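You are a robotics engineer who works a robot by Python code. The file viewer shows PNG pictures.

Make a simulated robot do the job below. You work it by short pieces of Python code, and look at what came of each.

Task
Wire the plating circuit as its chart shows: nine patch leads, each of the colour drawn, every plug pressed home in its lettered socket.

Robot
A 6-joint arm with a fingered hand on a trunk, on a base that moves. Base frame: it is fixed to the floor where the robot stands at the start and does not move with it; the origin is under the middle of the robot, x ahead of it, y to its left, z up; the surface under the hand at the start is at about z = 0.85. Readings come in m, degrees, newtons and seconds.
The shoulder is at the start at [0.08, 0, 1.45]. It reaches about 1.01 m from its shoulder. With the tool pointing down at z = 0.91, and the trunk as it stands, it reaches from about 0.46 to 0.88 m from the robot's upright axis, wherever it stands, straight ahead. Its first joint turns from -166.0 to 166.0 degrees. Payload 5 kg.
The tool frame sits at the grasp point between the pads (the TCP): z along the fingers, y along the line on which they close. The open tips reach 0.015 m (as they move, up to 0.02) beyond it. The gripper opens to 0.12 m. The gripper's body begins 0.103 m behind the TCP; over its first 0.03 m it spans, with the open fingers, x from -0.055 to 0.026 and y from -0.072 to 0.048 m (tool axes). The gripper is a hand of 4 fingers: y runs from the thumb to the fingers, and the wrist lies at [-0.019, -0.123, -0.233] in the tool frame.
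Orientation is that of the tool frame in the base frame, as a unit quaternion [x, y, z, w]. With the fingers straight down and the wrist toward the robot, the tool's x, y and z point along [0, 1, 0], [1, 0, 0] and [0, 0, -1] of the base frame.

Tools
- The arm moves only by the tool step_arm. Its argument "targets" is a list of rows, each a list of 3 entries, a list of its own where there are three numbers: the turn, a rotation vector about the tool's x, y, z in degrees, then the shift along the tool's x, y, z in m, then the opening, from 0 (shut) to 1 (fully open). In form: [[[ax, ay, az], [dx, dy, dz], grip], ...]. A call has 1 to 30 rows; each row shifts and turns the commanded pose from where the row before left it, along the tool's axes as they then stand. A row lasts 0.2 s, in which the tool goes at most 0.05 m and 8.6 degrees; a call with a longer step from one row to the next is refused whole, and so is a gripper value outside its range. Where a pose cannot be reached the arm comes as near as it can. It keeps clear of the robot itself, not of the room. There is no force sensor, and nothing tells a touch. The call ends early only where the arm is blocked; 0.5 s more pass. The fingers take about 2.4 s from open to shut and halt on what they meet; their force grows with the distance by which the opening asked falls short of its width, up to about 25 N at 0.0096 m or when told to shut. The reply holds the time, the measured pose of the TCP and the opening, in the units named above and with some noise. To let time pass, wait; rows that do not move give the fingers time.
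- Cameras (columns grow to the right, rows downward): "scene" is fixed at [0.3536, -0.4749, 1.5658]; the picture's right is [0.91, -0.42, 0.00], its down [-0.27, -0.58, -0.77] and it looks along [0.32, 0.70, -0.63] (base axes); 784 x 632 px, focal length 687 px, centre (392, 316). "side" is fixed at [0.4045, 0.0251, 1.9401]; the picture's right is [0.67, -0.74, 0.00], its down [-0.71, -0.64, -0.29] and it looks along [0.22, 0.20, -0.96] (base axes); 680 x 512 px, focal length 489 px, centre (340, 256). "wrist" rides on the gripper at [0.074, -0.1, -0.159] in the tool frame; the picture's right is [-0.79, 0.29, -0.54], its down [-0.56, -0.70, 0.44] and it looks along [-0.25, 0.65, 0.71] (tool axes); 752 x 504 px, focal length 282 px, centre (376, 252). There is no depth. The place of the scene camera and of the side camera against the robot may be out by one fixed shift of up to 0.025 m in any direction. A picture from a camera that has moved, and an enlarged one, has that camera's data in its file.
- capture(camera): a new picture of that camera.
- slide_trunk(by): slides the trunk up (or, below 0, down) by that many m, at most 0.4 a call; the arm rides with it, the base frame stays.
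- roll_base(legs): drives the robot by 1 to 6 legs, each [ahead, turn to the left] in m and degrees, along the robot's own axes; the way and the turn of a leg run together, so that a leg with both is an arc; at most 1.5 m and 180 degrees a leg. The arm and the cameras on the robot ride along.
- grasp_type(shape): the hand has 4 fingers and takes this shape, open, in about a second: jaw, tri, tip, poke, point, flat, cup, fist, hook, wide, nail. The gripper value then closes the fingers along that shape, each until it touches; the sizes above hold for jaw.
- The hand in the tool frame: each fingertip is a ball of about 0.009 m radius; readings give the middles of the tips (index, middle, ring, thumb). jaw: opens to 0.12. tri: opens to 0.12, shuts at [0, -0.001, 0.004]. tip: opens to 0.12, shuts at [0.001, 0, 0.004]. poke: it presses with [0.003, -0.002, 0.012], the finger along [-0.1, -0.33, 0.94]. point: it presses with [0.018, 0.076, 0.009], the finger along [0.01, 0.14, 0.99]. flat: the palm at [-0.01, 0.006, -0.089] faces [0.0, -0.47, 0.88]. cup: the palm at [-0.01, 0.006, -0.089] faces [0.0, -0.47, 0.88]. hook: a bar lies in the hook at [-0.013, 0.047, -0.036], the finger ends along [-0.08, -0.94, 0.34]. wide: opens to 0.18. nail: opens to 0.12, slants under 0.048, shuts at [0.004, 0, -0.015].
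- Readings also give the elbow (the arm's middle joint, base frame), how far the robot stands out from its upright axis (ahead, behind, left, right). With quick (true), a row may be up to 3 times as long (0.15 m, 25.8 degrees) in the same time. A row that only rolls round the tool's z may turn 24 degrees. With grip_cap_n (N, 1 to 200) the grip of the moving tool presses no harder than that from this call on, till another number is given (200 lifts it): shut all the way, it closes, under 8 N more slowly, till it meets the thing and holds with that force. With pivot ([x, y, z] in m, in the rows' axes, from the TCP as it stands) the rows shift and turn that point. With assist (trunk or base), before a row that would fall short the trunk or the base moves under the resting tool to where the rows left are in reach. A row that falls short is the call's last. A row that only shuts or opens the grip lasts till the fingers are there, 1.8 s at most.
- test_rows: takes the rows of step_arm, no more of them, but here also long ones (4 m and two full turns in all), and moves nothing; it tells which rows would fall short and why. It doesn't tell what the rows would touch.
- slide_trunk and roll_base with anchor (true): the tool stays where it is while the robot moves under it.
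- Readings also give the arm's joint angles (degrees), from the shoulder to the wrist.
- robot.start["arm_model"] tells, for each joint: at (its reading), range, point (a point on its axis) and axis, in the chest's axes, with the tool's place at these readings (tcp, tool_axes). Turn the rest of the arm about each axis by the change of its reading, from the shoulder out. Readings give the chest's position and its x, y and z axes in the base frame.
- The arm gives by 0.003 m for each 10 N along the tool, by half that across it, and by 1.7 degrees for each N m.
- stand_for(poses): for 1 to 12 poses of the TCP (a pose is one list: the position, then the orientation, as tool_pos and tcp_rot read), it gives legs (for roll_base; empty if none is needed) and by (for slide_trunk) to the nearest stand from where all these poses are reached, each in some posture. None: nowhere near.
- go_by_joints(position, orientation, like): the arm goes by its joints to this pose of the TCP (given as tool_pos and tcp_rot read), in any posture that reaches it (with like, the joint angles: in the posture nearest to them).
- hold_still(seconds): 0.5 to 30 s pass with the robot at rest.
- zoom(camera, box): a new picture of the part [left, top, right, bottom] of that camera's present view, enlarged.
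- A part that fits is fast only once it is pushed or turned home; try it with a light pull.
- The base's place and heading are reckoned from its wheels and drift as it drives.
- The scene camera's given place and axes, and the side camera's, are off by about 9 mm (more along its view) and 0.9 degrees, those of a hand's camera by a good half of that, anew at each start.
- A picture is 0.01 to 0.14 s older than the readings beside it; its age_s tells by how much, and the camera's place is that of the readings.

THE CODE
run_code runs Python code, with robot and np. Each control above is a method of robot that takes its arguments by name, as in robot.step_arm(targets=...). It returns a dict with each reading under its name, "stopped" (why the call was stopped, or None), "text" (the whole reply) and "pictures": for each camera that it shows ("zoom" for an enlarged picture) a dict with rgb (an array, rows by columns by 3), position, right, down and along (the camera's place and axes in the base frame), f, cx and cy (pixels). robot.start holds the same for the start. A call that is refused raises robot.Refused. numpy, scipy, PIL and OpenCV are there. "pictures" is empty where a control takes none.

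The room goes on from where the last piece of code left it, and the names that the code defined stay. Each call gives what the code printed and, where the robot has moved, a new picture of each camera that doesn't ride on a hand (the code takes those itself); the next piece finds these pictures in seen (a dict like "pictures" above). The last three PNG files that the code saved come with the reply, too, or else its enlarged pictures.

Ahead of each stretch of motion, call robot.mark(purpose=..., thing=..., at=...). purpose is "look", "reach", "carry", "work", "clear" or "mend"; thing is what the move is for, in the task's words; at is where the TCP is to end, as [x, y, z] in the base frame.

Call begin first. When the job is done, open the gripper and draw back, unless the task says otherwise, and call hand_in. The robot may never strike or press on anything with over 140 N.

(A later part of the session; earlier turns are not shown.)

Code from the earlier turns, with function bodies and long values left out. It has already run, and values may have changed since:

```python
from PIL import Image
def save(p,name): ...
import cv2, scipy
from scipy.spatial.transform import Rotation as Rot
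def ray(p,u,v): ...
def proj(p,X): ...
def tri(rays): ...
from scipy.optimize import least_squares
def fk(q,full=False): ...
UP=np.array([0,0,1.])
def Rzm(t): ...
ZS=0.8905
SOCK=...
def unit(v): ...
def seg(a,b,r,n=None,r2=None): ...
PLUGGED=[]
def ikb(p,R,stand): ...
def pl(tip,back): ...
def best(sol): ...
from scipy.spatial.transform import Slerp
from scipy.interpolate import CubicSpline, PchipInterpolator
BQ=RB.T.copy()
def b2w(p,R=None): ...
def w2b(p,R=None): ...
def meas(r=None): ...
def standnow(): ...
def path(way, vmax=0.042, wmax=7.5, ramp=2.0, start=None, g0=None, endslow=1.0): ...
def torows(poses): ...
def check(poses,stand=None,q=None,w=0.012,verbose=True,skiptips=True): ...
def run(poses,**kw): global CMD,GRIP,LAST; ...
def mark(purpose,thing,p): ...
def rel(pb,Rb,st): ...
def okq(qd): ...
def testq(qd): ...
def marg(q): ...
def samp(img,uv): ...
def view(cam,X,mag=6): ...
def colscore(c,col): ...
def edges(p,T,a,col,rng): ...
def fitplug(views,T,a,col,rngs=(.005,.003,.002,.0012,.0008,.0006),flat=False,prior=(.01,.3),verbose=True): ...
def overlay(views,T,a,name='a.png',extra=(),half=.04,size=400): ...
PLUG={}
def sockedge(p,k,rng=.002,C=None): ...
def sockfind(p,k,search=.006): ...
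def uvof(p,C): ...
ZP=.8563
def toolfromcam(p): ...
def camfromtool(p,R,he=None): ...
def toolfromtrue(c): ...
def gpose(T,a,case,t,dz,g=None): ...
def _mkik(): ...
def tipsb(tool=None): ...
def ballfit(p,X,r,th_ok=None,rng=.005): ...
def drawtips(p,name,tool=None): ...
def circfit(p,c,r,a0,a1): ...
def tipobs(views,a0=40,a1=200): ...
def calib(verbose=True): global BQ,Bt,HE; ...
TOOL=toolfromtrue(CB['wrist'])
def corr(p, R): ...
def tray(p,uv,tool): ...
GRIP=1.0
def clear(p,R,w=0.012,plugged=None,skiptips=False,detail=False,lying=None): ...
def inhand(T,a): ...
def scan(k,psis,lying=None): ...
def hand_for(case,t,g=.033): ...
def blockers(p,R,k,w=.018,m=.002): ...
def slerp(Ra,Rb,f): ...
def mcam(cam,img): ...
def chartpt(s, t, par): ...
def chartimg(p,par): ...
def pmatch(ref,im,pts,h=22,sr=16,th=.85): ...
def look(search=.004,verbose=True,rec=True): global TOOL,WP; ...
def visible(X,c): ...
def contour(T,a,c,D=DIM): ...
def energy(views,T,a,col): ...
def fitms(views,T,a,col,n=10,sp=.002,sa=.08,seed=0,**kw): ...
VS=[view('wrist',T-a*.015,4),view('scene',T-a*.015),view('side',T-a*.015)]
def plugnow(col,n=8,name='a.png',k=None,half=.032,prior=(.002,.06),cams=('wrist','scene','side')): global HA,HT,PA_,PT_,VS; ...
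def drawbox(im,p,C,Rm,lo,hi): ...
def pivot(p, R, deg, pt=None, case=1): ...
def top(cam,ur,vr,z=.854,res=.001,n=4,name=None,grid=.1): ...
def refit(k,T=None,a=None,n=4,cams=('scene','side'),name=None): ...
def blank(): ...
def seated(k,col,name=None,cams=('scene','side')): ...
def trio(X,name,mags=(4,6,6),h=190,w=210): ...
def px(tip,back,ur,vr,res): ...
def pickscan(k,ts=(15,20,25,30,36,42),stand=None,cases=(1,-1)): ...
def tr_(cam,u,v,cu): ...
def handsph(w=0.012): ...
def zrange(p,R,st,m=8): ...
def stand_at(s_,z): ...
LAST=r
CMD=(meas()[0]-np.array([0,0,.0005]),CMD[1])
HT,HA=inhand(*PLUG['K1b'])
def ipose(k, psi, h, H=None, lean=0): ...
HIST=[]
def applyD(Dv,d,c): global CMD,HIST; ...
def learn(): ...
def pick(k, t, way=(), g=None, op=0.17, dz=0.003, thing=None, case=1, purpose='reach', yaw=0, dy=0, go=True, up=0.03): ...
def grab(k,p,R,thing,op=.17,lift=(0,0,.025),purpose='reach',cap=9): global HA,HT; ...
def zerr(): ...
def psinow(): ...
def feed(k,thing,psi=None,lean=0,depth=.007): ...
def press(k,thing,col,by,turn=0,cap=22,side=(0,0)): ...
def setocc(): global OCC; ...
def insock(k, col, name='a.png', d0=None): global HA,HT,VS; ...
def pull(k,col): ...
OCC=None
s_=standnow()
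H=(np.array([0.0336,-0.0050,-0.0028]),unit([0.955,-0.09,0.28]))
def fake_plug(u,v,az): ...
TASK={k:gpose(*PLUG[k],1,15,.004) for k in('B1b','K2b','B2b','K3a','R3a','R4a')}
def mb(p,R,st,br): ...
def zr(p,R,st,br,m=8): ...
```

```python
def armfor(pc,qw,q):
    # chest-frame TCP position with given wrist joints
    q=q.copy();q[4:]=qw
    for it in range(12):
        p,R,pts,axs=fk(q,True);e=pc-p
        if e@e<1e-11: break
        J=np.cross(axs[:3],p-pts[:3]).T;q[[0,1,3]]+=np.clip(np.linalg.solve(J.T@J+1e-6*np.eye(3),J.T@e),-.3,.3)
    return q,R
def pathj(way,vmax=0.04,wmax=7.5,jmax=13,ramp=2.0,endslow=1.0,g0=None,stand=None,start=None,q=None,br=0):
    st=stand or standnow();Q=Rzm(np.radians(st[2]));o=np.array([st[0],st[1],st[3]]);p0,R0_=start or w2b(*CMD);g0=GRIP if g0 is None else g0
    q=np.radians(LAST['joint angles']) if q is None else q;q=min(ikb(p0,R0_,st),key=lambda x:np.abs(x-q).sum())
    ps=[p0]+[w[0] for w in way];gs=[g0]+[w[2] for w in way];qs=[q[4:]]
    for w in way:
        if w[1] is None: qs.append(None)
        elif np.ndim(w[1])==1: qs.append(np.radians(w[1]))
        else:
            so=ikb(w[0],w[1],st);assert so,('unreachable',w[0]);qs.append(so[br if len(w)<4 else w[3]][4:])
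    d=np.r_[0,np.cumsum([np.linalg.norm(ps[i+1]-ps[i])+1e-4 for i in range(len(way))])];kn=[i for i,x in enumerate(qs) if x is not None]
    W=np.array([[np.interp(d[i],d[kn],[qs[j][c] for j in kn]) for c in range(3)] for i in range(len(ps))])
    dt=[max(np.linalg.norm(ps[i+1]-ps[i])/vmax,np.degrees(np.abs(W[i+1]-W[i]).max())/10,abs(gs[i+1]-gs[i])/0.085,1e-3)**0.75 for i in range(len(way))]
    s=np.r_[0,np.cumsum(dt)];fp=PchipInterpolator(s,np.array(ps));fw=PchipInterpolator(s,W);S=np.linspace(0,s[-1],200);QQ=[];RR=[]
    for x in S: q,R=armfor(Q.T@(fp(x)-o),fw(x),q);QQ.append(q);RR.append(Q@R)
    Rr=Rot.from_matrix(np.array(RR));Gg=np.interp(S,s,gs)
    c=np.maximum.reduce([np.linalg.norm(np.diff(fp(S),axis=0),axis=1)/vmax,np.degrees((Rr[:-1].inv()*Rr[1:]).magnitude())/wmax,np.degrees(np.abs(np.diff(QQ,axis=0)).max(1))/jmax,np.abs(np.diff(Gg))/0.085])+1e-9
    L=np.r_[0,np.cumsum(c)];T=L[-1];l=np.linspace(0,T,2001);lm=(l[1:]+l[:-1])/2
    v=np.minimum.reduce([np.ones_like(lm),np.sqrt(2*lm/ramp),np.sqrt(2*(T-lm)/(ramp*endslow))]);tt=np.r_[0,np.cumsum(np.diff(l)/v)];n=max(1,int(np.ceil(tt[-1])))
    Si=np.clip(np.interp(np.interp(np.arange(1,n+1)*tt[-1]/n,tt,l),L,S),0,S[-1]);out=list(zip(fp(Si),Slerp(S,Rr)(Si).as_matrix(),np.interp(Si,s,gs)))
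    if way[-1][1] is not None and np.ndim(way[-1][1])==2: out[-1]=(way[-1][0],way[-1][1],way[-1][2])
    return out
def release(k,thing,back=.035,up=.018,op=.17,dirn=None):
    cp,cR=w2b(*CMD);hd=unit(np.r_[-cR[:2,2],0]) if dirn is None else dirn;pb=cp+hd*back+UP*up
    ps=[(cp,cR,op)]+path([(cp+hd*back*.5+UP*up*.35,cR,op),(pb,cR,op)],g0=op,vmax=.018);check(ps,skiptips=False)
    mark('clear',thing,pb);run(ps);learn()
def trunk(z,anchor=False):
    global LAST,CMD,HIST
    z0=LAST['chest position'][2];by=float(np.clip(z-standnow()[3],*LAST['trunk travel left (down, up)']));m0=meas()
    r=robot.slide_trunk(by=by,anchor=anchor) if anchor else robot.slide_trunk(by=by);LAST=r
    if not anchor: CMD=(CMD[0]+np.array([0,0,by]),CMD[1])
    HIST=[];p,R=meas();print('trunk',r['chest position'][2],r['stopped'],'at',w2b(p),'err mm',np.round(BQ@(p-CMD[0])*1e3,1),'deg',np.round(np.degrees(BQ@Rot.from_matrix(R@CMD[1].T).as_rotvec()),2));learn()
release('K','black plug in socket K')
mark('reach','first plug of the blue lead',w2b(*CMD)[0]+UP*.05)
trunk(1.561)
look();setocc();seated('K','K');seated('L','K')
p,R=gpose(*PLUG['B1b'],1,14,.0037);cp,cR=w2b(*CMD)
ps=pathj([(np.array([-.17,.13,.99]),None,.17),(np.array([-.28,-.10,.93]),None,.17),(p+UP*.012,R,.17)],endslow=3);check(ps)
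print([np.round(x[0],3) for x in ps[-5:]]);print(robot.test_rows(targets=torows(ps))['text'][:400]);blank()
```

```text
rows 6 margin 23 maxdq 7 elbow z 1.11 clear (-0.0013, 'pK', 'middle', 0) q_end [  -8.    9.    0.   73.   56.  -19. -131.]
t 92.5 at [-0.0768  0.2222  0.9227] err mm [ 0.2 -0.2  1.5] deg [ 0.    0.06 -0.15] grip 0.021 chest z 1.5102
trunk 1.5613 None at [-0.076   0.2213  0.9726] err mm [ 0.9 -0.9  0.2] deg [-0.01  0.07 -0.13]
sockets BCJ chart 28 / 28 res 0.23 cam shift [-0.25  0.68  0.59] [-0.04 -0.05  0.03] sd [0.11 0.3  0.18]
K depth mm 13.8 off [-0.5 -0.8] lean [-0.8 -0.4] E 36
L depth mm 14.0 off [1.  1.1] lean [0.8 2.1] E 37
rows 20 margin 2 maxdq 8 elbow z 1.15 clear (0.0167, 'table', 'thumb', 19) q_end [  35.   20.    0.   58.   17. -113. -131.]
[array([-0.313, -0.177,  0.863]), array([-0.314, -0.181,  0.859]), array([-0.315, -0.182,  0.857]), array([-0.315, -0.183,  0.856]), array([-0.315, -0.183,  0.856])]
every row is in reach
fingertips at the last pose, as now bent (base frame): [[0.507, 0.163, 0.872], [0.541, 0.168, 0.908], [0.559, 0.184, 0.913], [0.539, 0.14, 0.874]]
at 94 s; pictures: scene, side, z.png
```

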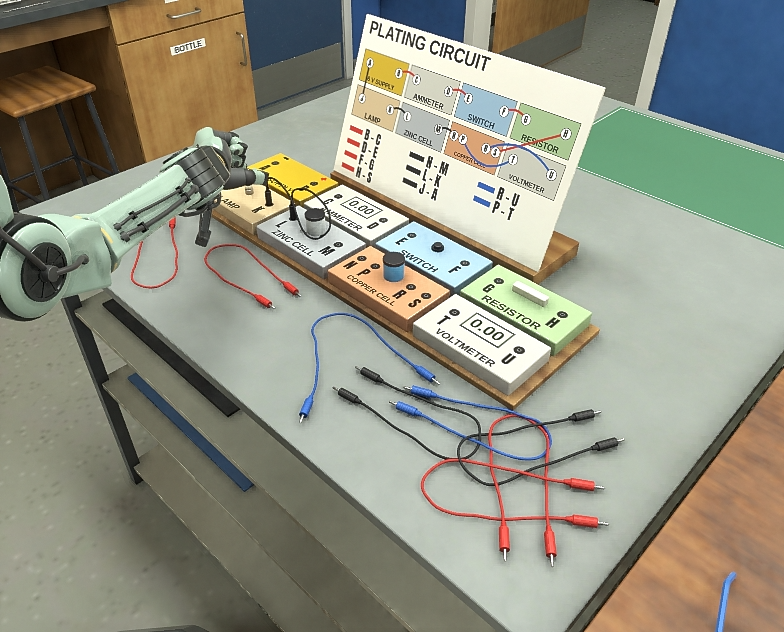

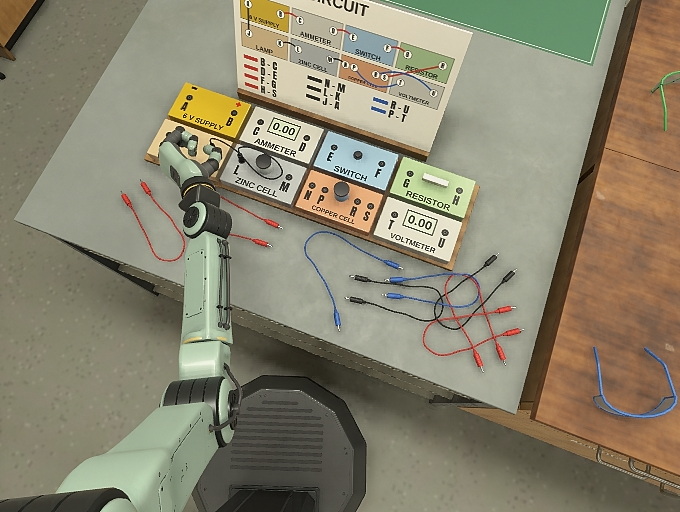

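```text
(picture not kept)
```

```python
def grab(k,p,R,thing,op=.17,lift=(0,0,.025),cap=9,holdwrist=False):
    global HT,HA
    look();pc,Rc=corr(p,R);print('corr mm',np.round((pc-p)*1e3,1))
    r=run(path([(pc+UP*.006,Rc,op),(pc,Rc,op)],vmax=.008)+[(pc,Rc,0)],grip_cap_n=5);print(r['fingertips'][0],r['fingertips'][3],'tips z',tipsb(w2b(*meas()))[[0,3],2])
    T,a=PLUG[k];tp,tR=w2b(*meas());HT,HA=tR.T@(T-tp),tR.T@a
    mark('carry',thing,pc+np.array(lift))
    ps=pathj([(pc+np.array(lift),np.array(r['joint angles'][4:]),0)],vmax=.008) if holdwrist else path([(pc+np.array(lift),Rc,0)],vmax=.008)
    r=run(ps,grip_cap_n=cap);print(r['fingertips'][0],r['fingertips'][3])
    T,a=plugnow(k[0],prior=(.003,.1));ft=np.array(r['fingertips']);dn=unit(np.array([0,0,1.])-HA*HA[2])
    print('axis beyond tip centres mm',np.round([(HT-ft[i])@dn*1e3 for i in(0,3)],1),'grip from pin tip mm',np.round([(HT-ft[i])@HA*1e3 for i in(0,3)],1));return T,a
ps=pathj([(np.array([-.17,.13,.99]),None,.17),(np.array([-.285,-.11,.945]),None,.17),(p+UP*.035+np.array([.002,.006,0]),np.array([19,-110,-131.]),.17),(p+UP*.012,R,.17)],endslow=2);mm,_,cl,_=check(ps);assert mm>1 and cl[0]>.004
mark('reach','first plug of the blue lead',p);run(ps);learn()
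T,a=grab('B1b',p,R,'blue plug to socket R',holdwrist=True)
```

```text
rows 20 margin 2 maxdq 10 elbow z 1.15 clear (0.0167, 'table', 'thumb', 19) q_end [  35.   20.    0.   58.   17. -113. -131.]
t 97.9 at [-0.3152 -0.1829  0.8555] err mm [ 0.1  0.2 -0.2] deg [-0.2   0.05  0.18] grip 0.021 chest z 1.5613
no landmarks
corr mm [-0.1 -0.  -0.3]
t 100.3 at [-0.3145 -0.1827  0.8437] err mm [0.9 0.4 0.3] deg [-0.2  -0.19  0.22] grip 0.0074 chest z 1.5613
[0.0056, 0.01, -0.0139] [0.0029, -0.0155, -0.0165] tips z [0.8585 0.8605]
t 101.8 at [-0.3165 -0.1833  0.8706] err mm [-1.1 -0.1  2.2] deg [ 0.18  0.12 -0.1 ] grip 0.0049 chest z 1.5613
[0.0056, 0.0089, -0.0147] [0.0032, -0.0149, -0.0163]
no landmarks
energy [np.float64(20.5), np.float64(20.5), np.float64(19.6), np.float64(17.9), np.float64(17.7)] tip spread mm [0.09 0.32 0.75]
plug tip [-0.3428 -0.2002  0.8672] axis [-0.7777 -0.5812 -0.2395] inl [40, 19, 2] sd mm [0.06 0.15 0.27]
in hand [ 0.0313 -0.0006  0.0042] [ 0.9427 -0.058   0.3287] t=19.2 
axis beyond tip centres mm [ 9.2 10.4] grip from pin tip mm [31.  32.4]
at 102 s; pictures: scene, side, a.png
```

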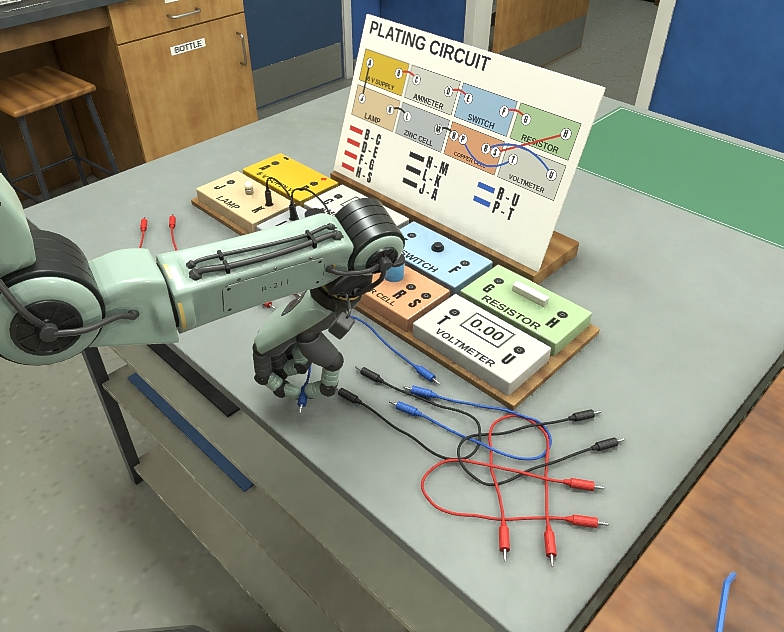

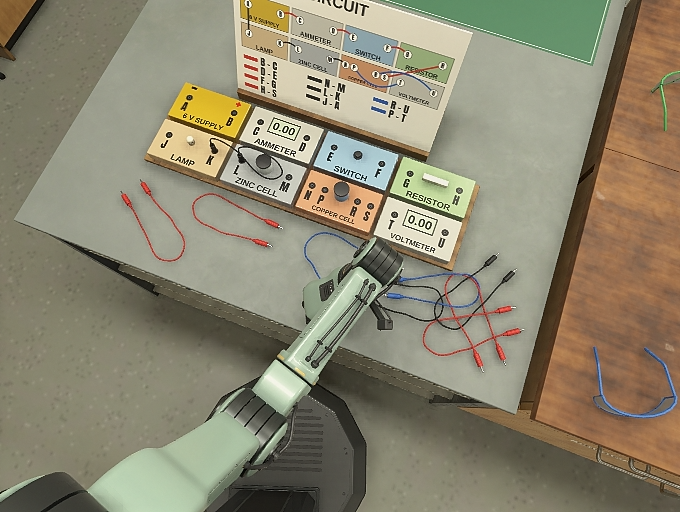

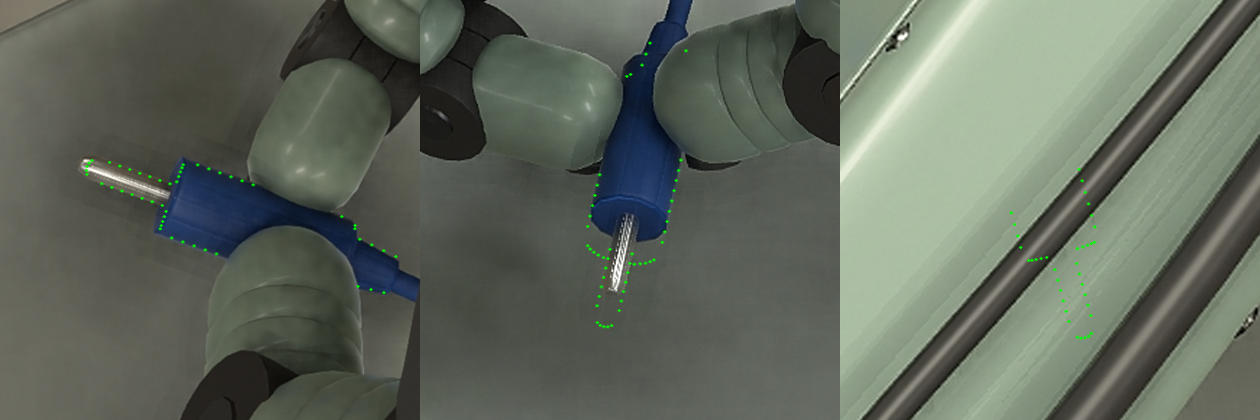

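```python
def setocc():
    global OCC
    ft=np.array(LAST['fingertips']);w=round(max(ft[0,1]-ft[3,1]-.015,.004),3)
    S,nm=handsph(w);S=S.copy();nm=np.array(nm);ok=(nm!='cam')
    S[nm=='wrist',3]=.05;S[(nm=='palm')&(S[:,3]>.03),3]=.033;S[:,3]-=.0005
    for n,i in(('index',0),('thumb',3)):
        j=np.where(nm==n)[0];d=ft[i]-S[j[-1],:3];S[j,:3]+=d*np.linspace(0,1,len(j))[:,None]
    st=standnow();pts=fk(np.radians(LAST['joint angles']),True)[2]@Rzm(np.radians(st[2])).T+np.array([st[0],st[1],st[3]])
    A=np.array(seg(pts[2],pts[4],.04)+seg(pts[1],pts[2],.055))
    OCC=(np.r_[TOOL[0]+S[ok,:3]@TOOL[1].T,A[:,:3]],np.r_[S[ok,3],A[:,3]])
def Rplug(az,pitch,H=None):
    # tool rotation with the held plug's pin heading az, dipped by pitch, pinch line level
    ht,ha=H or (HT,HA);a=np.array([np.cos(np.radians(az))*np.cos(np.radians(pitch)),np.sin(np.radians(az))*np.cos(np.radians(pitch)),-np.sin(np.radians(pitch))])
    y=np.array([np.sin(np.radians(az)),-np.cos(np.radians(az)),0])*np.sign(ha[0]);yt=unit(np.array([0,1,0])-ha*ha[1])
    return np.stack([a,y,np.cross(a,y)],1)@np.stack([ha,yt,np.cross(ha,yt)],1).T
HT,HA=hand_for(1,14,.033);T,a=plugnow('B',prior=(.001,.05),cams=('wrist','scene'))
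ptop=np.array([-.295,.03,1.30])
for az,pi_ in((150,20),(150,30),(160,35),(170,40),(180,45)):
    print(az,pi_,np.round(np.degrees(ikb(ptop,Rplug(az,pi_),standnow())[0])))
```

```text
no landmarks
energy [np.float64(26.3), np.float64(23.4), np.float64(21.3), np.float64(20.2), np.float64(20.2)] tip spread mm [0.09 0.13 0.19]
plug tip [-0.3426 -0.2032  0.8773] axis [-0.772  -0.6313 -0.0735] inl [15, 41] sd mm [0.06 0.1  0.17]
in hand [ 0.0335 -0.0049 -0.0052] [ 0.9756 -0.132   0.1752] t=10.2 
150 20 [   9.   22.    0.  149.   26. -132.  -21.]
150 30 [   3.   18.    0.  154.   13. -128.  -31.]
160 35 [   6.   16.    0.  155.   21. -124.  -39.]
170 40 [  11.   14.    0.  155.   31. -121.  -47.]
180 45 [  16.   12.    0.  154.   41. -117.  -56.]
at 102 s; pictures: a.png
```

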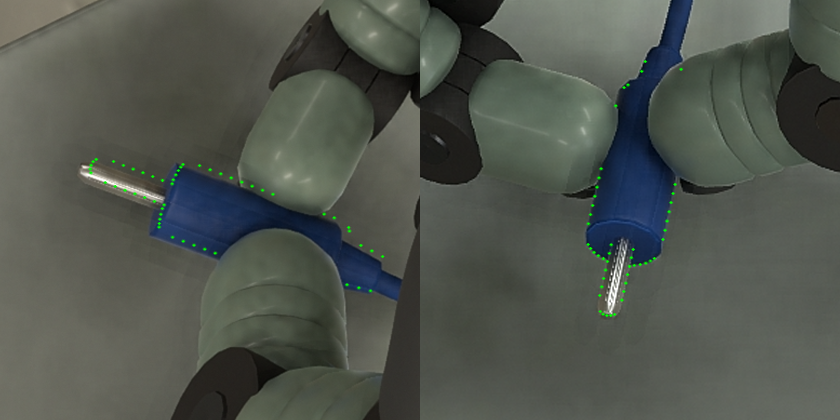

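```python
HT,HA=np.array([0.0335,-0.0045,-0.004]),unit([0.97,-0.11,0.21])
st=standnow()
for pt in([-.28,.05,1.29],[-.25,.10,1.29]):
    out=[]
    for az in range(120,271,15):
        for pi_ in(0,20,40,60,80):
            for ro in(-45,-20,0,20,45):
                R=Rplug(az,pi_);R=Rot.from_rotvec((R@HA)*np.radians(ro)).as_matrix()@R;so=ikb(np.array(pt),R,st)
                if so and marg(so[0])>3: out.append((pi_,-round(marg(so[0])),az,ro,np.round(np.degrees(so[0])).tolist()))
    out.sort();print(pt)
    for pi_ in(0,20,40,60,80):
        for o in [o for o in out if o[0]==pi_][:3]: print('  ',o)
blank()
```

```text
[-0.28, 0.05, 1.29]
   (0, -17, 165, -45, [33.0, 9.0, 0.0, 122.0, 88.0, -98.0, -37.0])
   (0, -15, 150, -45, [34.0, 0.0, 0.0, 132.0, 79.0, -88.0, -33.0])
   (0, -7, 180, -45, [30.0, 17.0, 0.0, 111.0, 95.0, -108.0, -40.0])
   (20, -18, 165, -45, [33.0, 7.0, 0.0, 127.0, 85.0, -97.0, -53.0])
   (20, -9, 150, -45, [33.0, -1.0, 0.0, 138.0, 75.0, -87.0, -49.0])
   (20, -8, 180, -45, [31.0, 15.0, 0.0, 117.0, 94.0, -107.0, -56.0])
   (40, -14, 165, -45, [33.0, 4.0, 0.0, 133.0, 83.0, -96.0, -71.0])
   (40, -10, 180, -45, [32.0, 12.0, 0.0, 122.0, 92.0, -105.0, -74.0])
   (40, -6, 180, -20, [25.0, 12.0, 0.0, 139.0, 67.0, -109.0, -60.0])
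   (60, -11, 180, -45, [33.0, 8.0, 0.0, 126.0, 91.0, -104.0, -94.0])
   (60, -10, 165, -45, [33.0, -1.0, 0.0, 137.0, 81.0, -93.0, -91.0])
   (60, -9, 195, -20, [29.0, 9.0, 0.0, 136.0, 78.0, -106.0, -87.0])
   (80, -17, 135, 20, [-40.0, 8.0, 0.0, 130.0, -76.0, -98.0, -32.0])
   (80, -15, 165, 45, [-40.0, 6.0, 0.0, 132.0, -73.0, -96.0, -37.0])
   (80, -14, 120, 0, [-40.0, 4.0, 0.0, 133.0, -73.0, -93.0, -29.0])
[-0.25, 0.1, 1.29]
   (0, -23, 165, -45, [25.0, 11.0, 0.0, 118.0, 83.0, -92.0, -37.0])
   (0, -18, 150, -45, [24.0, 3.0, 0.0, 129.0, 72.0, -81.0, -32.0])
   (0, -13, 180, -45, [24.0, 19.0, 0.0, 106.0, 91.0, -102.0, -42.0])
   (20, -23, 165, -45, [25.0, 9.0, 0.0, 124.0, 80.0, -91.0, -53.0])
   (20, -14, 180, -45, [24.0, 17.0, 0.0, 112.0, 89.0, -101.0, -58.0])
   (20, -13, 150, -45, [22.0, 1.0, 0.0, 134.0, 67.0, -80.0, -48.0])
   (40, -18, 165, -45, [24.0, 6.0, 0.0, 129.0, 76.0, -89.0, -71.0])
   (40, -15, 180, -45, [24.0, 14.0, 0.0, 118.0, 87.0, -100.0, -76.0])
   (40, -10, 180, -20, [17.0, 15.0, 0.0, 134.0, 60.0, -105.0, -60.0])
   (60, -17, 180, -45, [25.0, 10.0, 0.0, 123.0, 86.0, -98.0, -95.0])
   (60, -14, 165, -45, [23.0, 2.0, 0.0, 133.0, 74.0, -86.0, -90.0])
   (60, -14, 195, -20, [21.0, 12.0, 0.0, 132.0, 71.0, -101.0, -87.0])
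   (80, -22, 120, 0, [-40.0, 11.0, 0.0, 124.0, -73.0, -93.0, -27.0])
   (80, -20, 165, 45, [-40.0, 13.0, 0.0, 122.0, -73.0, -95.0, -35.0])
   (80, -20, 180, -45, [25.0, 6.0, 0.0, 126.0, 85.0, -95.0, -116.0])
at 102 s; pictures: z.png
```

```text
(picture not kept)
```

```python
ptop=np.array([-.275,.06,1.29])
ps=pathj([(np.array([-.305,-.16,.98]),np.array([38,-108,-112.]),0),(np.array([-.285,-.07,1.2]),np.array([75,-100,-68.]),0),(ptop,np.array([85,-95,-58.]),0)],vmax=.035);mm,_,cl,_=check(ps)
tr=robot.test_rows(targets=torows(ps))['text'];print(tr[:200]);assert mm>1 and tr.startswith('every')
mark('carry','blue lead to socket R',ptop)
r=run(ps);learn();print(r['fingertips'])
save(view('scene',np.array([-.27,.03,1.08]),1.7),'a.png');save(view('side',np.array([-.27,.03,1.0]),2.5),'b.png')
```

```text
rows 18 margin 5 maxdq 7 elbow z 1.15 clear (0.0335, 'table', 'index', 0) q_end [ 32.   6.   0. 127.  85. -95. -58.]
every row is in reach
fingertips at the last pose, as now bent (base frame): [[0.466, 0.387, 1.307], [0.485, 0.342, 1.339], [0.506, 0.338, 1.348], [0.475, 0.37, 1.292]]
t 105.8 at [-0.2773  0.0615  1.2914] err mm [-2.3  1.5  1.4] deg [-0.09 -0.03  0.23] grip 0.0049 chest z 1.5613
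[[0.0056, 0.0089, -0.0147], [-0.0107, -0.0028, -0.0693], [-0.0334, -0.0051, -0.0782], [0.0032, -0.0149, -0.0163]]
at 107 s; pictures: scene, side, a.png, b.png
```

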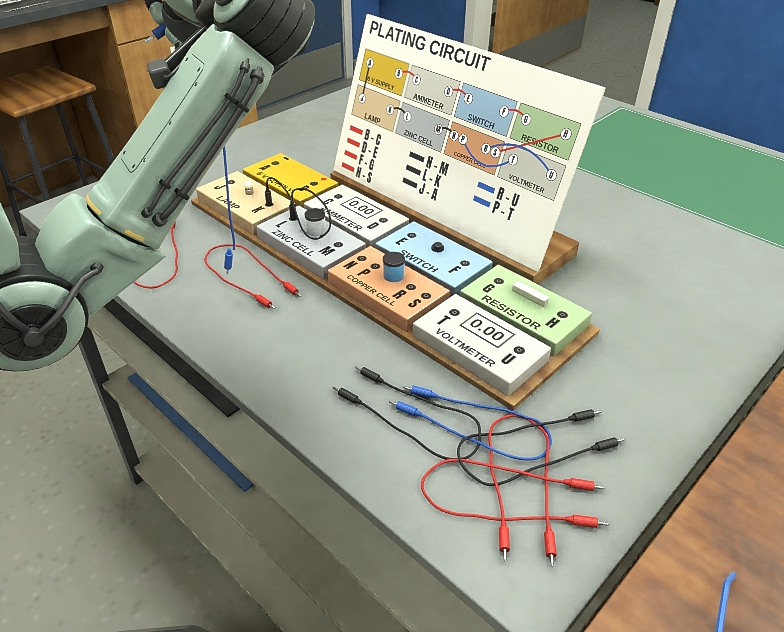

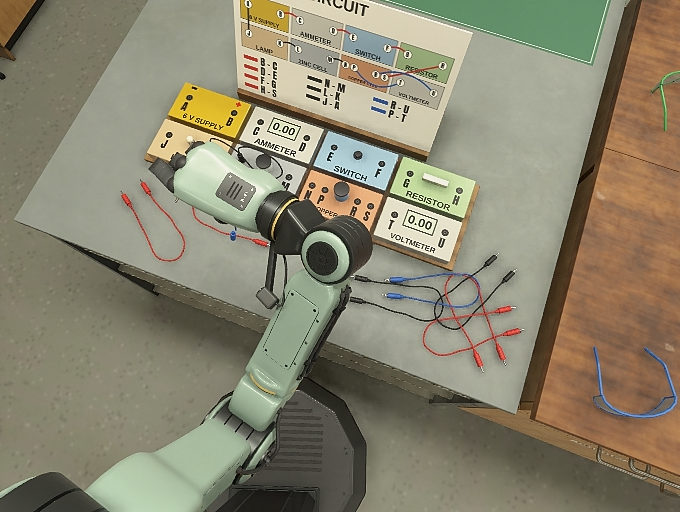

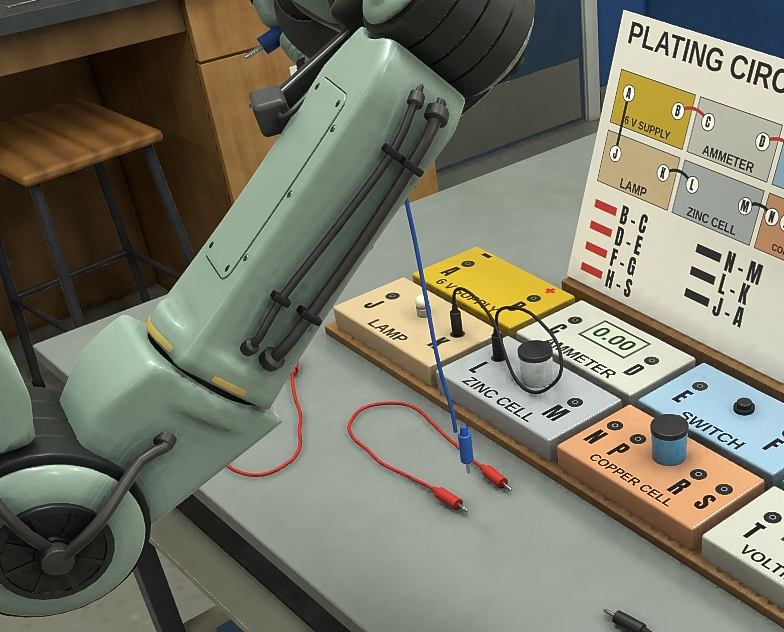

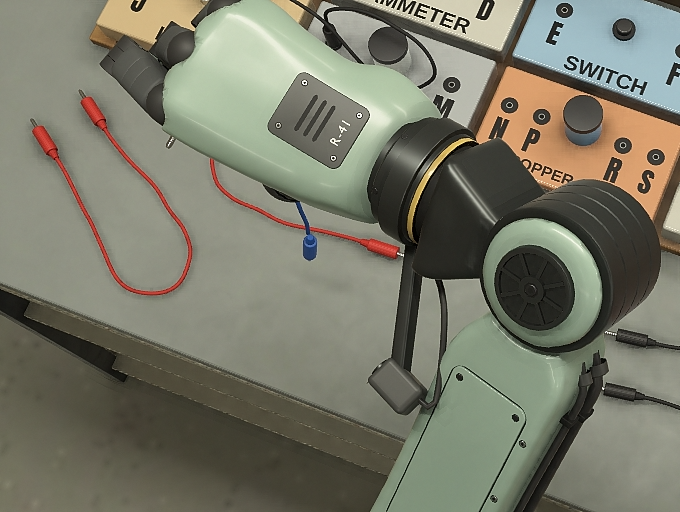

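```python
def blobs(p,col,minarea=60):
    m=(colscore(p['rgb'].astype(float),col)>.6).astype(np.uint8);return m
vs=[view('scene',np.array([-.26,.06,.92]),5),view('side',np.array([-.26,.06,.92]),5)]
Image.fromarray(np.hstack([vs[0]['rgb'][:512],vs[1]['rgb']])).save('a.png')
rs=[]
for p_ in vs:
    m=cv2.morphologyEx(blobs(p_,'B'),cv2.MORPH_OPEN,np.ones((15,15),np.uint8));n_,lab,stt,cen=cv2.connectedComponentsWithStats(m);print(stt[1:],cen[1:]);rs.append(ray(p_,*cen[1+stt[1:,4].argmax()]))
print(tri(rs))
```

```text
[[ 475  196   37  104 3329]] [[493.4097 250.818 ]]
[] []
Traceback (most recent call last):
  File "code80", line 8, in <module>
    m=cv2.morphologyEx(blobs(p_,'B'),cv2.MORPH_OPEN,np.ones((15,15),np.uint8));n_,lab,stt,cen=cv2.connectedComponentsWithStats(m);print(stt[1:],cen[1:]);rs.append(ray(p_,*cen[1+stt[1:,4].argmax()]))
                                                                                                                                                                                 ~~~~~~~~~~~~~~~~^^
ValueError: attempt to get argmax of an empty sequence
at 109 s; pictures: a.png
```

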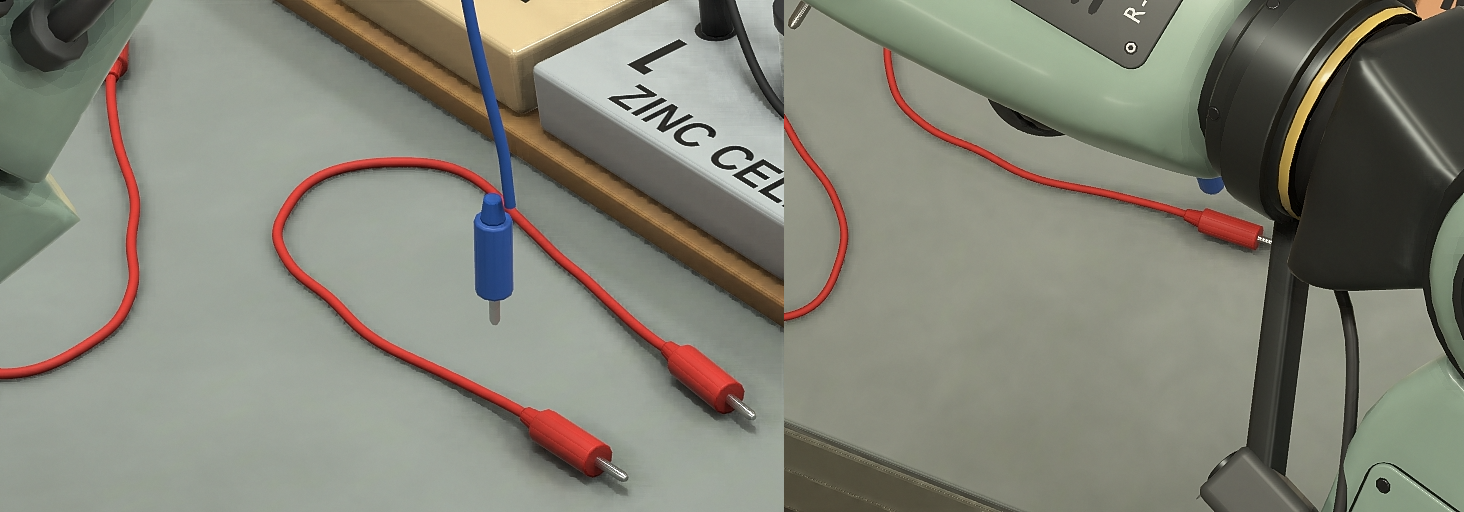

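```python
import inspect
for c in ['scene','side','wrist']:
    r=robot.capture(camera=c)
    save(r['pictures'][c],c+'.png')
```

```text
at 113 s; pictures: scene.png, side.png, wrist.png
```

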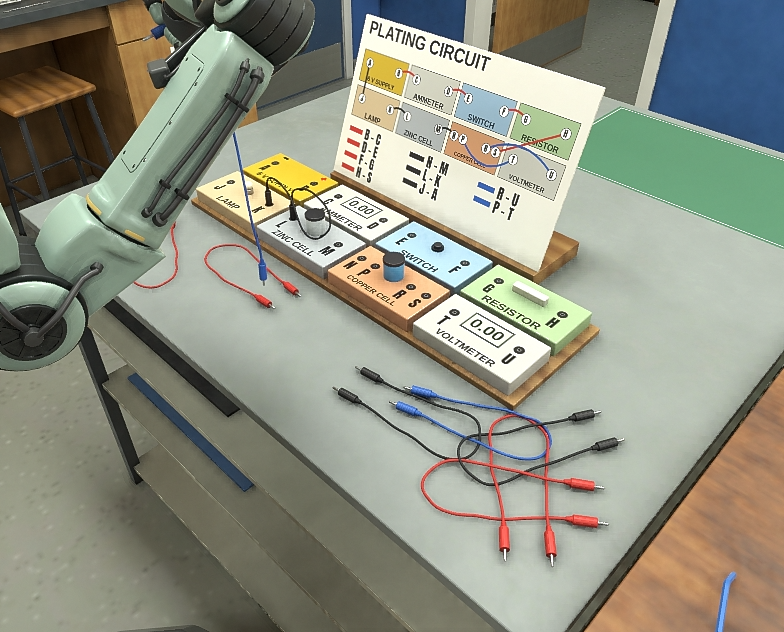

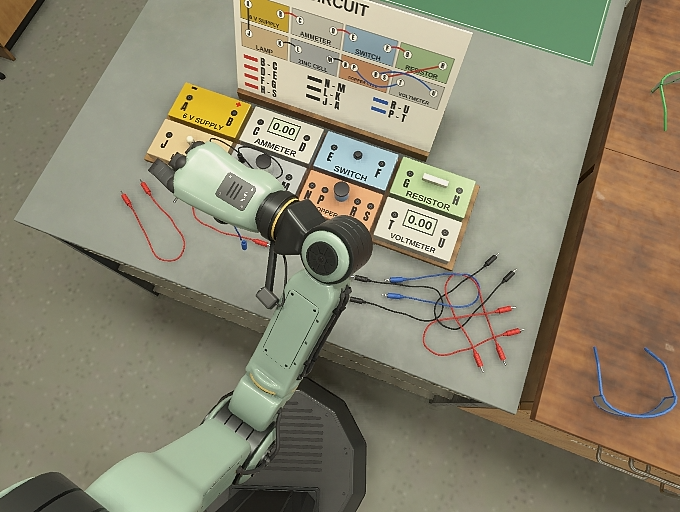

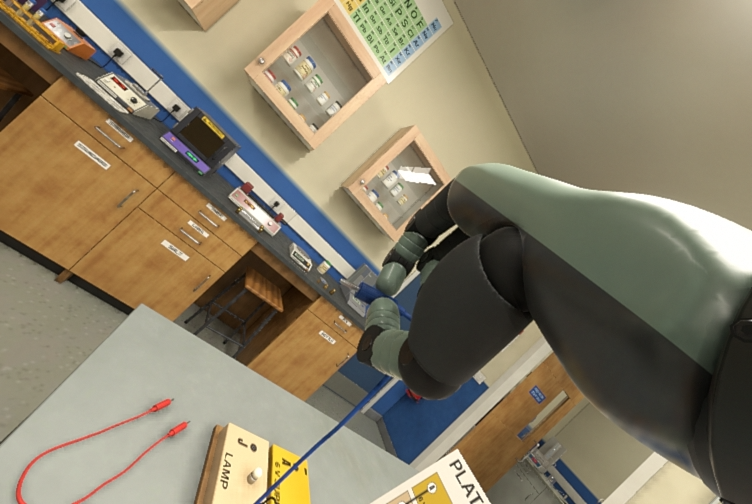

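```python
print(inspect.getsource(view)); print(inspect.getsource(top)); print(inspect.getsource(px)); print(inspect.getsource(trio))
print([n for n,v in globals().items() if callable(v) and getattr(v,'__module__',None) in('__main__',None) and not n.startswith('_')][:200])
print(PLUG.keys(), np.round(LAST['joint angles']), standnow(), w2b(*CMD)[0])
```

```text
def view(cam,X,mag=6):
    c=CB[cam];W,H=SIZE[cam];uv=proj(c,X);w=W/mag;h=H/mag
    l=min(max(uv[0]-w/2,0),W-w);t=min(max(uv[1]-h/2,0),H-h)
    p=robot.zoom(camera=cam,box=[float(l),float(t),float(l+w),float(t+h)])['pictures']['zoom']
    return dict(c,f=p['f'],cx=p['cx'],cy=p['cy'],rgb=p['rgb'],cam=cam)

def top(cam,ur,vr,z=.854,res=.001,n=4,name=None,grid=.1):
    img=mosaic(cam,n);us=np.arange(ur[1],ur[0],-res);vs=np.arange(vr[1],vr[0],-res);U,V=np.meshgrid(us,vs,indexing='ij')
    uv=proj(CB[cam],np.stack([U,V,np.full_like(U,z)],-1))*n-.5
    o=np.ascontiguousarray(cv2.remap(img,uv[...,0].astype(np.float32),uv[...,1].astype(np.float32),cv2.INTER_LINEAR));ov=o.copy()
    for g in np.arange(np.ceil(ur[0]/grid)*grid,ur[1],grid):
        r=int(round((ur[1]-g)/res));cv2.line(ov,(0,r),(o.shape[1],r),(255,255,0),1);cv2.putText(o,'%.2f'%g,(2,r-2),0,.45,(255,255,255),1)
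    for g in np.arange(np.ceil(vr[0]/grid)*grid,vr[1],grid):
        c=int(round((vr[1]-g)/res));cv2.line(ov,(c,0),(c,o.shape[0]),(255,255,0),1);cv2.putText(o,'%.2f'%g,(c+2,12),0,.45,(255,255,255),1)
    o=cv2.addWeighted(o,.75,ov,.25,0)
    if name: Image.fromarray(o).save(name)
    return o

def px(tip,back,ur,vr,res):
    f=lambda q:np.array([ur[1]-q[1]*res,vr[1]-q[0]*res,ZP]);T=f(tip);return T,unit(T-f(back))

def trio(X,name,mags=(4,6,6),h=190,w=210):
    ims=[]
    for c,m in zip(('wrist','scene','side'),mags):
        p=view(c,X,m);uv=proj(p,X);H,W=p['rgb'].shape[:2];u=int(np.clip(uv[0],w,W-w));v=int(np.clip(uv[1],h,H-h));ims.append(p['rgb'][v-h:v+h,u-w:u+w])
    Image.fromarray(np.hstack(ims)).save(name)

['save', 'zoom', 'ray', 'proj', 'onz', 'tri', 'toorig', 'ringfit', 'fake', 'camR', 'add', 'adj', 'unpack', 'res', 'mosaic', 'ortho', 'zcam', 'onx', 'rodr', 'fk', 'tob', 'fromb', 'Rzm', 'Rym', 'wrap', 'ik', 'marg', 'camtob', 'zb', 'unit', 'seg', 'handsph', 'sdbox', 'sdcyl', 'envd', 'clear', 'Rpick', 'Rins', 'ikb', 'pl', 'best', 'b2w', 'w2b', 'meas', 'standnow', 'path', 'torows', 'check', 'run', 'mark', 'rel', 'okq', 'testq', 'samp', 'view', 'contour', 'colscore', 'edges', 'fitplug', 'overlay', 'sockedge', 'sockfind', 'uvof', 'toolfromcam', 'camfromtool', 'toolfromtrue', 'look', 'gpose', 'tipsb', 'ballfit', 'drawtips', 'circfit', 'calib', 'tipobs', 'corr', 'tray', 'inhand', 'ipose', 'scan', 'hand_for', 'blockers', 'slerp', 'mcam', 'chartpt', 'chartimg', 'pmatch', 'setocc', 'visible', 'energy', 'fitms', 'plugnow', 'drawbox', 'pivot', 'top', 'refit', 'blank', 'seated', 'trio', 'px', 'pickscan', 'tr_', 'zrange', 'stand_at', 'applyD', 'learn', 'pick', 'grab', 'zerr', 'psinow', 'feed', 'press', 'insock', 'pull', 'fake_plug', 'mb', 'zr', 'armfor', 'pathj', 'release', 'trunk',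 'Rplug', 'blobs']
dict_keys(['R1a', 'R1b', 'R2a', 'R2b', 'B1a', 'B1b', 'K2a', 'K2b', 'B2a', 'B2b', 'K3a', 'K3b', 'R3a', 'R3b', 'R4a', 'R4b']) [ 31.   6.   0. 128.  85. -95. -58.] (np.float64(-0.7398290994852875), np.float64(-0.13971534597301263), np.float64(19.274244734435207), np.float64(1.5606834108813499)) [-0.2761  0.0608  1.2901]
at 113 s; pictures: none, as the robot has not moved
```

```python
OCC=None
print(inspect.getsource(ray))
X=np.array([-.24,.06,.9])
vs=[view(c,X,5) for c in('scene','side')]
Image.fromarray(np.hstack([vs[0]['rgb'][:512],vs[1]['rgb'][:512]])).save('a.png')
rs=[]
for p in vs:
    m=blobs(p,'B');m=cv2.morphologyEx(m,cv2.MORPH_OPEN,np.ones((15,15),np.uint8));n,l,s,c=cv2.connectedComponentsWithStats(m)
    print(s[1:],c[1:])
    if n>1: i=1+np.argmax(s[1:,4]);rs.append((p['position'],ray(p,*c[i])))
try: print(tri(rs))
except Exception as e: print(e,rs)
st=standnow()
for psi in(118,122,125):
    p,R=ipose('R',psi,-.0138,lean=4);print(psi,clear(p,R,.005,detail=True),zr(p,R,st,0),np.round(np.degrees(ikb(p,R,st[:3]+(1.35,))[0])))
```

```text
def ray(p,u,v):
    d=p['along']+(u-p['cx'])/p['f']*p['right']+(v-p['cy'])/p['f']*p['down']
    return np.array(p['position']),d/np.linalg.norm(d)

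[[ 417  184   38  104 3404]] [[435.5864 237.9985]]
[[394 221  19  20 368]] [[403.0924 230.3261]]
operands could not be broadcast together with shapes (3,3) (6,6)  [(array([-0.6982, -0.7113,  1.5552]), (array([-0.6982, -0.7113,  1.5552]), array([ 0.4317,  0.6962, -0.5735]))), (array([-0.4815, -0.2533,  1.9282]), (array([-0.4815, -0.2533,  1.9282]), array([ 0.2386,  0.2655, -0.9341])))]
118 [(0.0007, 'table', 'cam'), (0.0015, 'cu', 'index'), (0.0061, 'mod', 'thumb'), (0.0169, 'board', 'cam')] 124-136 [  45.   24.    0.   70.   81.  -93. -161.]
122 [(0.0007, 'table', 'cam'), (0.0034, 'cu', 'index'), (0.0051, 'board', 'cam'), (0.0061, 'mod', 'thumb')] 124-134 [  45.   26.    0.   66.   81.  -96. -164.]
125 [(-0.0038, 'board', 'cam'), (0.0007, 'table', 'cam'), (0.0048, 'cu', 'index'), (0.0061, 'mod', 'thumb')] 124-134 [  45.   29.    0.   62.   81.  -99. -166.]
at 115 s; pictures: a.png
```

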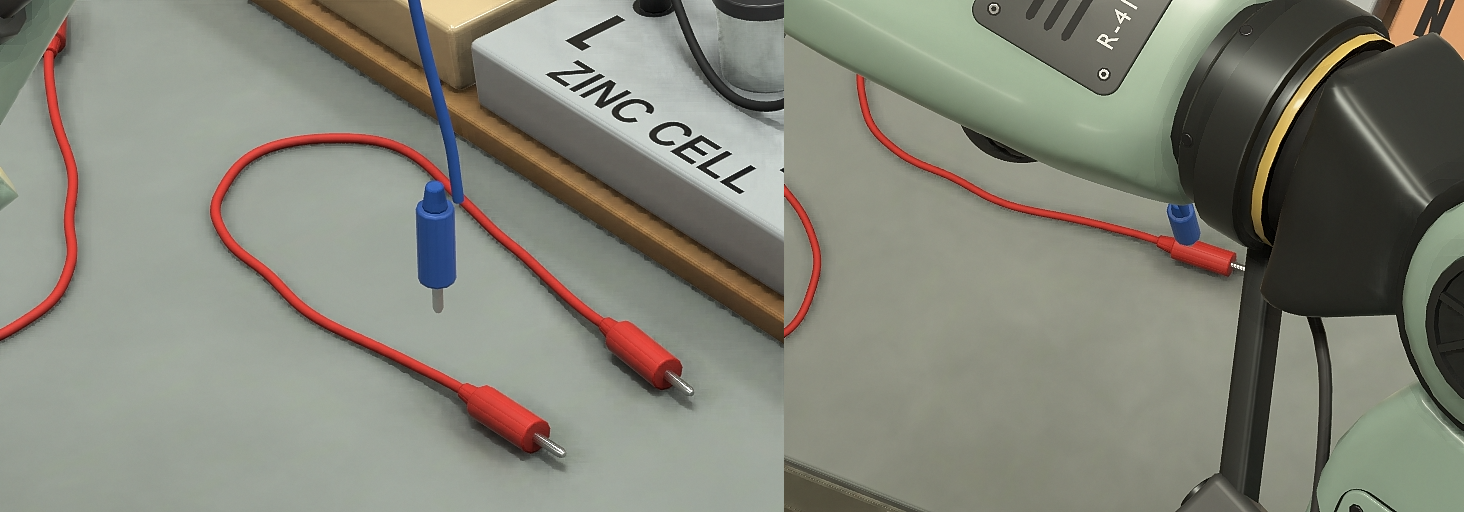

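```python
for k in('B1a','B1b'): PLUG.pop(k,None)
p0,R0=w2b(*CMD);print('pin dir',R0@HA)
way=[(np.array([-.318,.0,1.262]),[85,-95,-60],0),(np.array([-.315,-.06,1.222]),[85,-95,-72],0),(np.array([-.275,-.125,1.185]),[84,-95,-115],0),(np.array([-.22,-.15,1.17]),[82,-92,-150],0)]
ps=pathj(way,vmax=.02,jmax=11)
check(ps)
for p,R,g in ps: print(np.round(p,3),np.round(R@HA,2),np.round(p+R@(HT-HA*.075),3))
st=standnow();p,R=ipose('R',122,.007,lean=4);print(p,np.round(np.degrees(ikb(p,R,st[:3]+(1.34,))[0])))
for z in(1.30,1.32,1.34,1.36): print(z,[round(marg(ikb(*ipose('R',122,h,lean=4),st[:3]+(z,))[0])) for h in(.05,.007,-.017)])
print(LAST['trunk travel left (down, up)'])
```

```text
pin dir [-0.8783  0.2403 -0.4134]
rows 19 margin -40 maxdq 351 elbow z 1.20 clear (0.2717, 'chart', 'wrist', 0) q_end [  32.   22.    0.  116.   22. -147.  164.]
[-0.28   0.057  1.289] [-0.12 -0.3  -0.95] [-0.27   0.061  1.332]
[-0.291  0.047  1.285] [-0.13 -0.3  -0.95] [-0.28   0.05   1.328]
[-0.303  0.033  1.279] [-0.15 -0.29 -0.95] [-0.292  0.036  1.322]
[-0.313  0.018  1.271] [-0.18 -0.27 -0.95] [-0.302  0.02   1.314]
[-0.318  0.001  1.263] [-0.21 -0.25 -0.94] [-0.305  0.002  1.305]
[-0.318 -0.016  1.252] [-0.23 -0.24 -0.94] [-0.305 -0.016  1.295]
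[-0.317 -0.032  1.241] [-0.23 -0.23 -0.94] [-0.305 -0.033  1.283]
[-0.316 -0.048  1.23 ] [-0.22 -0.24 -0.95] [-0.305 -0.049  1.272]
[-0.314 -0.065  1.219] [-0.19 -0.26 -0.95] [-0.305 -0.065  1.262]
[-0.309 -0.081  1.21 ] [-0.11 -0.31 -0.94] [-0.303 -0.078  1.253]
[-0.301 -0.095  1.202] [-0.02 -0.39 -0.92] [-0.3   -0.089  1.245]
[-0.292 -0.107  1.195] [ 0.07 -0.47 -0.88] [-0.295 -0.097  1.238]
[-0.284 -0.117  1.189] [ 0.16 -0.54 -0.83] [-0.291 -0.103  1.231]
[-0.274 -0.126  1.184] [ 0.24 -0.6  -0.76] [-0.285 -0.109  1.224]
[-0.263 -0.134  1.18 ] [ 0.32 -0.66 -0.68] [-0.278 -0.114  1.216]
[-0.25  -0.141  1.176] [ 0.4  -0.71 -0.59] [-0.269 -0.118  1.209]
[-0.236 -0.146  1.172] [ 0.46 -0.74 -0.48] [-0.258 -0.121  1.201]
[-0.224 -0.149  1.171] [ 0.5  -0.77 -0.4 ] [-0.249 -0.123  1.196]
[-0.22 -0.15  1.17] [ 0.52 -0.77 -0.37] [-0.245 -0.123  1.194]
[-0.0443 -0.1272  0.9289] [  45.   26.    0.   71.   82.  -97. -158.]
1.3 [16, 17, 16]
1.32 [17, 17, 13]
1.34 [17, 14, 9]
1.36 [17, 10, 6]
[-0.84, 0.0]
at 115 s; pictures: none, as the robot has not moved
```

```python
q=np.radians(LAST['joint angles']);print(fk(q)[1],R0)
print([np.round(np.degrees(x)) for x in ikb(p0,R0,st)])
```

```text
[[-0.2781 -0.9412 -0.1919]
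 [-0.4561 -0.0465  0.8887]
 [-0.8454  0.3347 -0.4163]] [[-0.9633 -0.0103  0.2681]
 [ 0.1813  0.7119  0.6785]
 [-0.1978  0.7022 -0.6839]]
[array([ 31.,   6.,   0., 128.,  85., -95., -58.]), array([ 31.,   6.,   0., 128., -95.,  95., 122.])]
at 115 s; pictures: none, as the robot has not moved
```

```python
am=robot.start['arm_model'];print(am['tool_axes'])
Rtool=w2b(*CMD)[1]
for cand in(np.array(am['tool_axes']).T,np.array(am['tool_axes'])):
    R0=cand;e=np.degrees(Rot.from_matrix((Rzm(np.radians(st[2]))@fk(q)[1]).T@Rtool).magnitude());print(e)
    if e<2: break
# constants that helpers read: keep a copy and warn if a scratch name overwrites one
import types,copy
def usedglobals():
    out=set()
    def walk(c):
        out.update(c.co_names)
        for k in c.co_consts:
            if isinstance(k,types.CodeType): walk(k)
    for n in 'view save trio top px blank look calib setocc refit plugnow insock seated gpose ipose Rplug hand_for slerp pivot corr clear blockers pickscan ikb best marg zrange zr standnow path pathj check torows run learn mark pick grab feed press zerr pull release trunk tipsb fk ik armfor envd handsph proj ray camfromtool toolfromcam toolfromtrue b2w w2b meas fitms fitplug edges energy contour colscore overlay visible sockfind sockedge chartimg chartpt pmatch mcam mosaic Rpick inhand applyD adj psinow mb'.split(): walk(globals()[n].__code__)
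    return sorted(n for n in out if n in globals() and not callable(globals()[n]) and not isinstance(globals()[n],types.ModuleType))
print(usedglobals())
ps=pathj(way,vmax=.02,jmax=11)
check(ps)
for p,R,g in ps: print(np.round(p,3),np.round(R@HA,2),np.round(p+R@(HT-HA*.075),3))
```

```text
[[-0.0011, 1.0, 0.0016], [1.0, 0.0011, 0.0031], [0.0031, 0.0016, -1.0]]
0.24289098352849897
['AX', 'BQ', 'Bt', 'CAM', 'CB', 'CHR', 'CMD', 'CPAR', 'CPTS', 'CREF', 'DIM', 'G', 'GRIP', 'HA', 'HE', 'HIST', 'HS', 'HT', 'JI', 'LAST', 'LIM', 'NOMP', 'NOMR', 'OCC', 'PA_', 'PINCH', 'PLUG', 'PLUGGED', 'PRI', 'PT', 'PT_', 'R0', 'RS', 'SIZE', 'SOCK', 'STAND', 'STANDS', 'T', 'TIPOBS', 'TOOL', 'UP', 'VIEWS', 'VS', 'WP', 'WT', 'ZP', 'ZS', 'ZT', 'q0', 'r_', 'robot', 'tcp0', 'x']
rows 19 margin 8 maxdq 9 elbow z 1.15 clear (0.2573, 'table', 'cam', 18) q_end [  59.   -6.    0.  117.   82.  -92. -150.]
[-0.28   0.057  1.289] [-0.88  0.25 -0.41] [-0.248  0.039  1.313]
[-0.291  0.047  1.285] [-0.87  0.28 -0.41] [-0.259  0.028  1.309]
[-0.303  0.033  1.279] [-0.85  0.33 -0.41] [-0.273  0.012  1.302]
[-0.313  0.018  1.271] [-0.83  0.38 -0.39] [-0.284 -0.005  1.295]
[-0.318  0.001  1.263] [-0.82  0.44 -0.38] [-0.289 -0.024  1.285]
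[-0.318 -0.016  1.252] [-0.79  0.48 -0.37] [-0.29  -0.043  1.274]
[-0.317 -0.032  1.241] [-0.77  0.52 -0.38] [-0.291 -0.06   1.264]
[-0.316 -0.048  1.23 ] [-0.73  0.55 -0.41] [-0.292 -0.077  1.253]
[-0.314 -0.065  1.219] [-0.69  0.56 -0.45] [-0.293 -0.094  1.245]
[-0.309 -0.081  1.21 ] [-0.64  0.54 -0.55] [-0.29  -0.109  1.239]
[-0.301 -0.095  1.202] [-0.57  0.5  -0.65] [-0.285 -0.12   1.235]
[-0.292 -0.107  1.195] [-0.51  0.43 -0.74] [-0.28  -0.129  1.232]
[-0.284 -0.117  1.189] [-0.44  0.36 -0.82] [-0.275 -0.136  1.229]
[-0.274 -0.126  1.184] [-0.36  0.28 -0.89] [-0.269 -0.141  1.226]
[-0.263 -0.134  1.18 ] [-0.28  0.2  -0.94] [-0.261 -0.145  1.223]
[-0.25  -0.141  1.176] [-0.19  0.11 -0.98] [-0.253 -0.148  1.219]
[-0.236 -0.146  1.172] [-0.09  0.03 -1.  ] [-0.242 -0.15   1.216]
[-0.224 -0.149  1.171] [-0.02 -0.04 -1.  ] [-0.234 -0.151  1.214]
[-0.22 -0.15  1.17] [ 0.01 -0.06 -1.  ] [-0.231 -0.151  1.213]
at 115 s; pictures: none, as the robot has not moved
```

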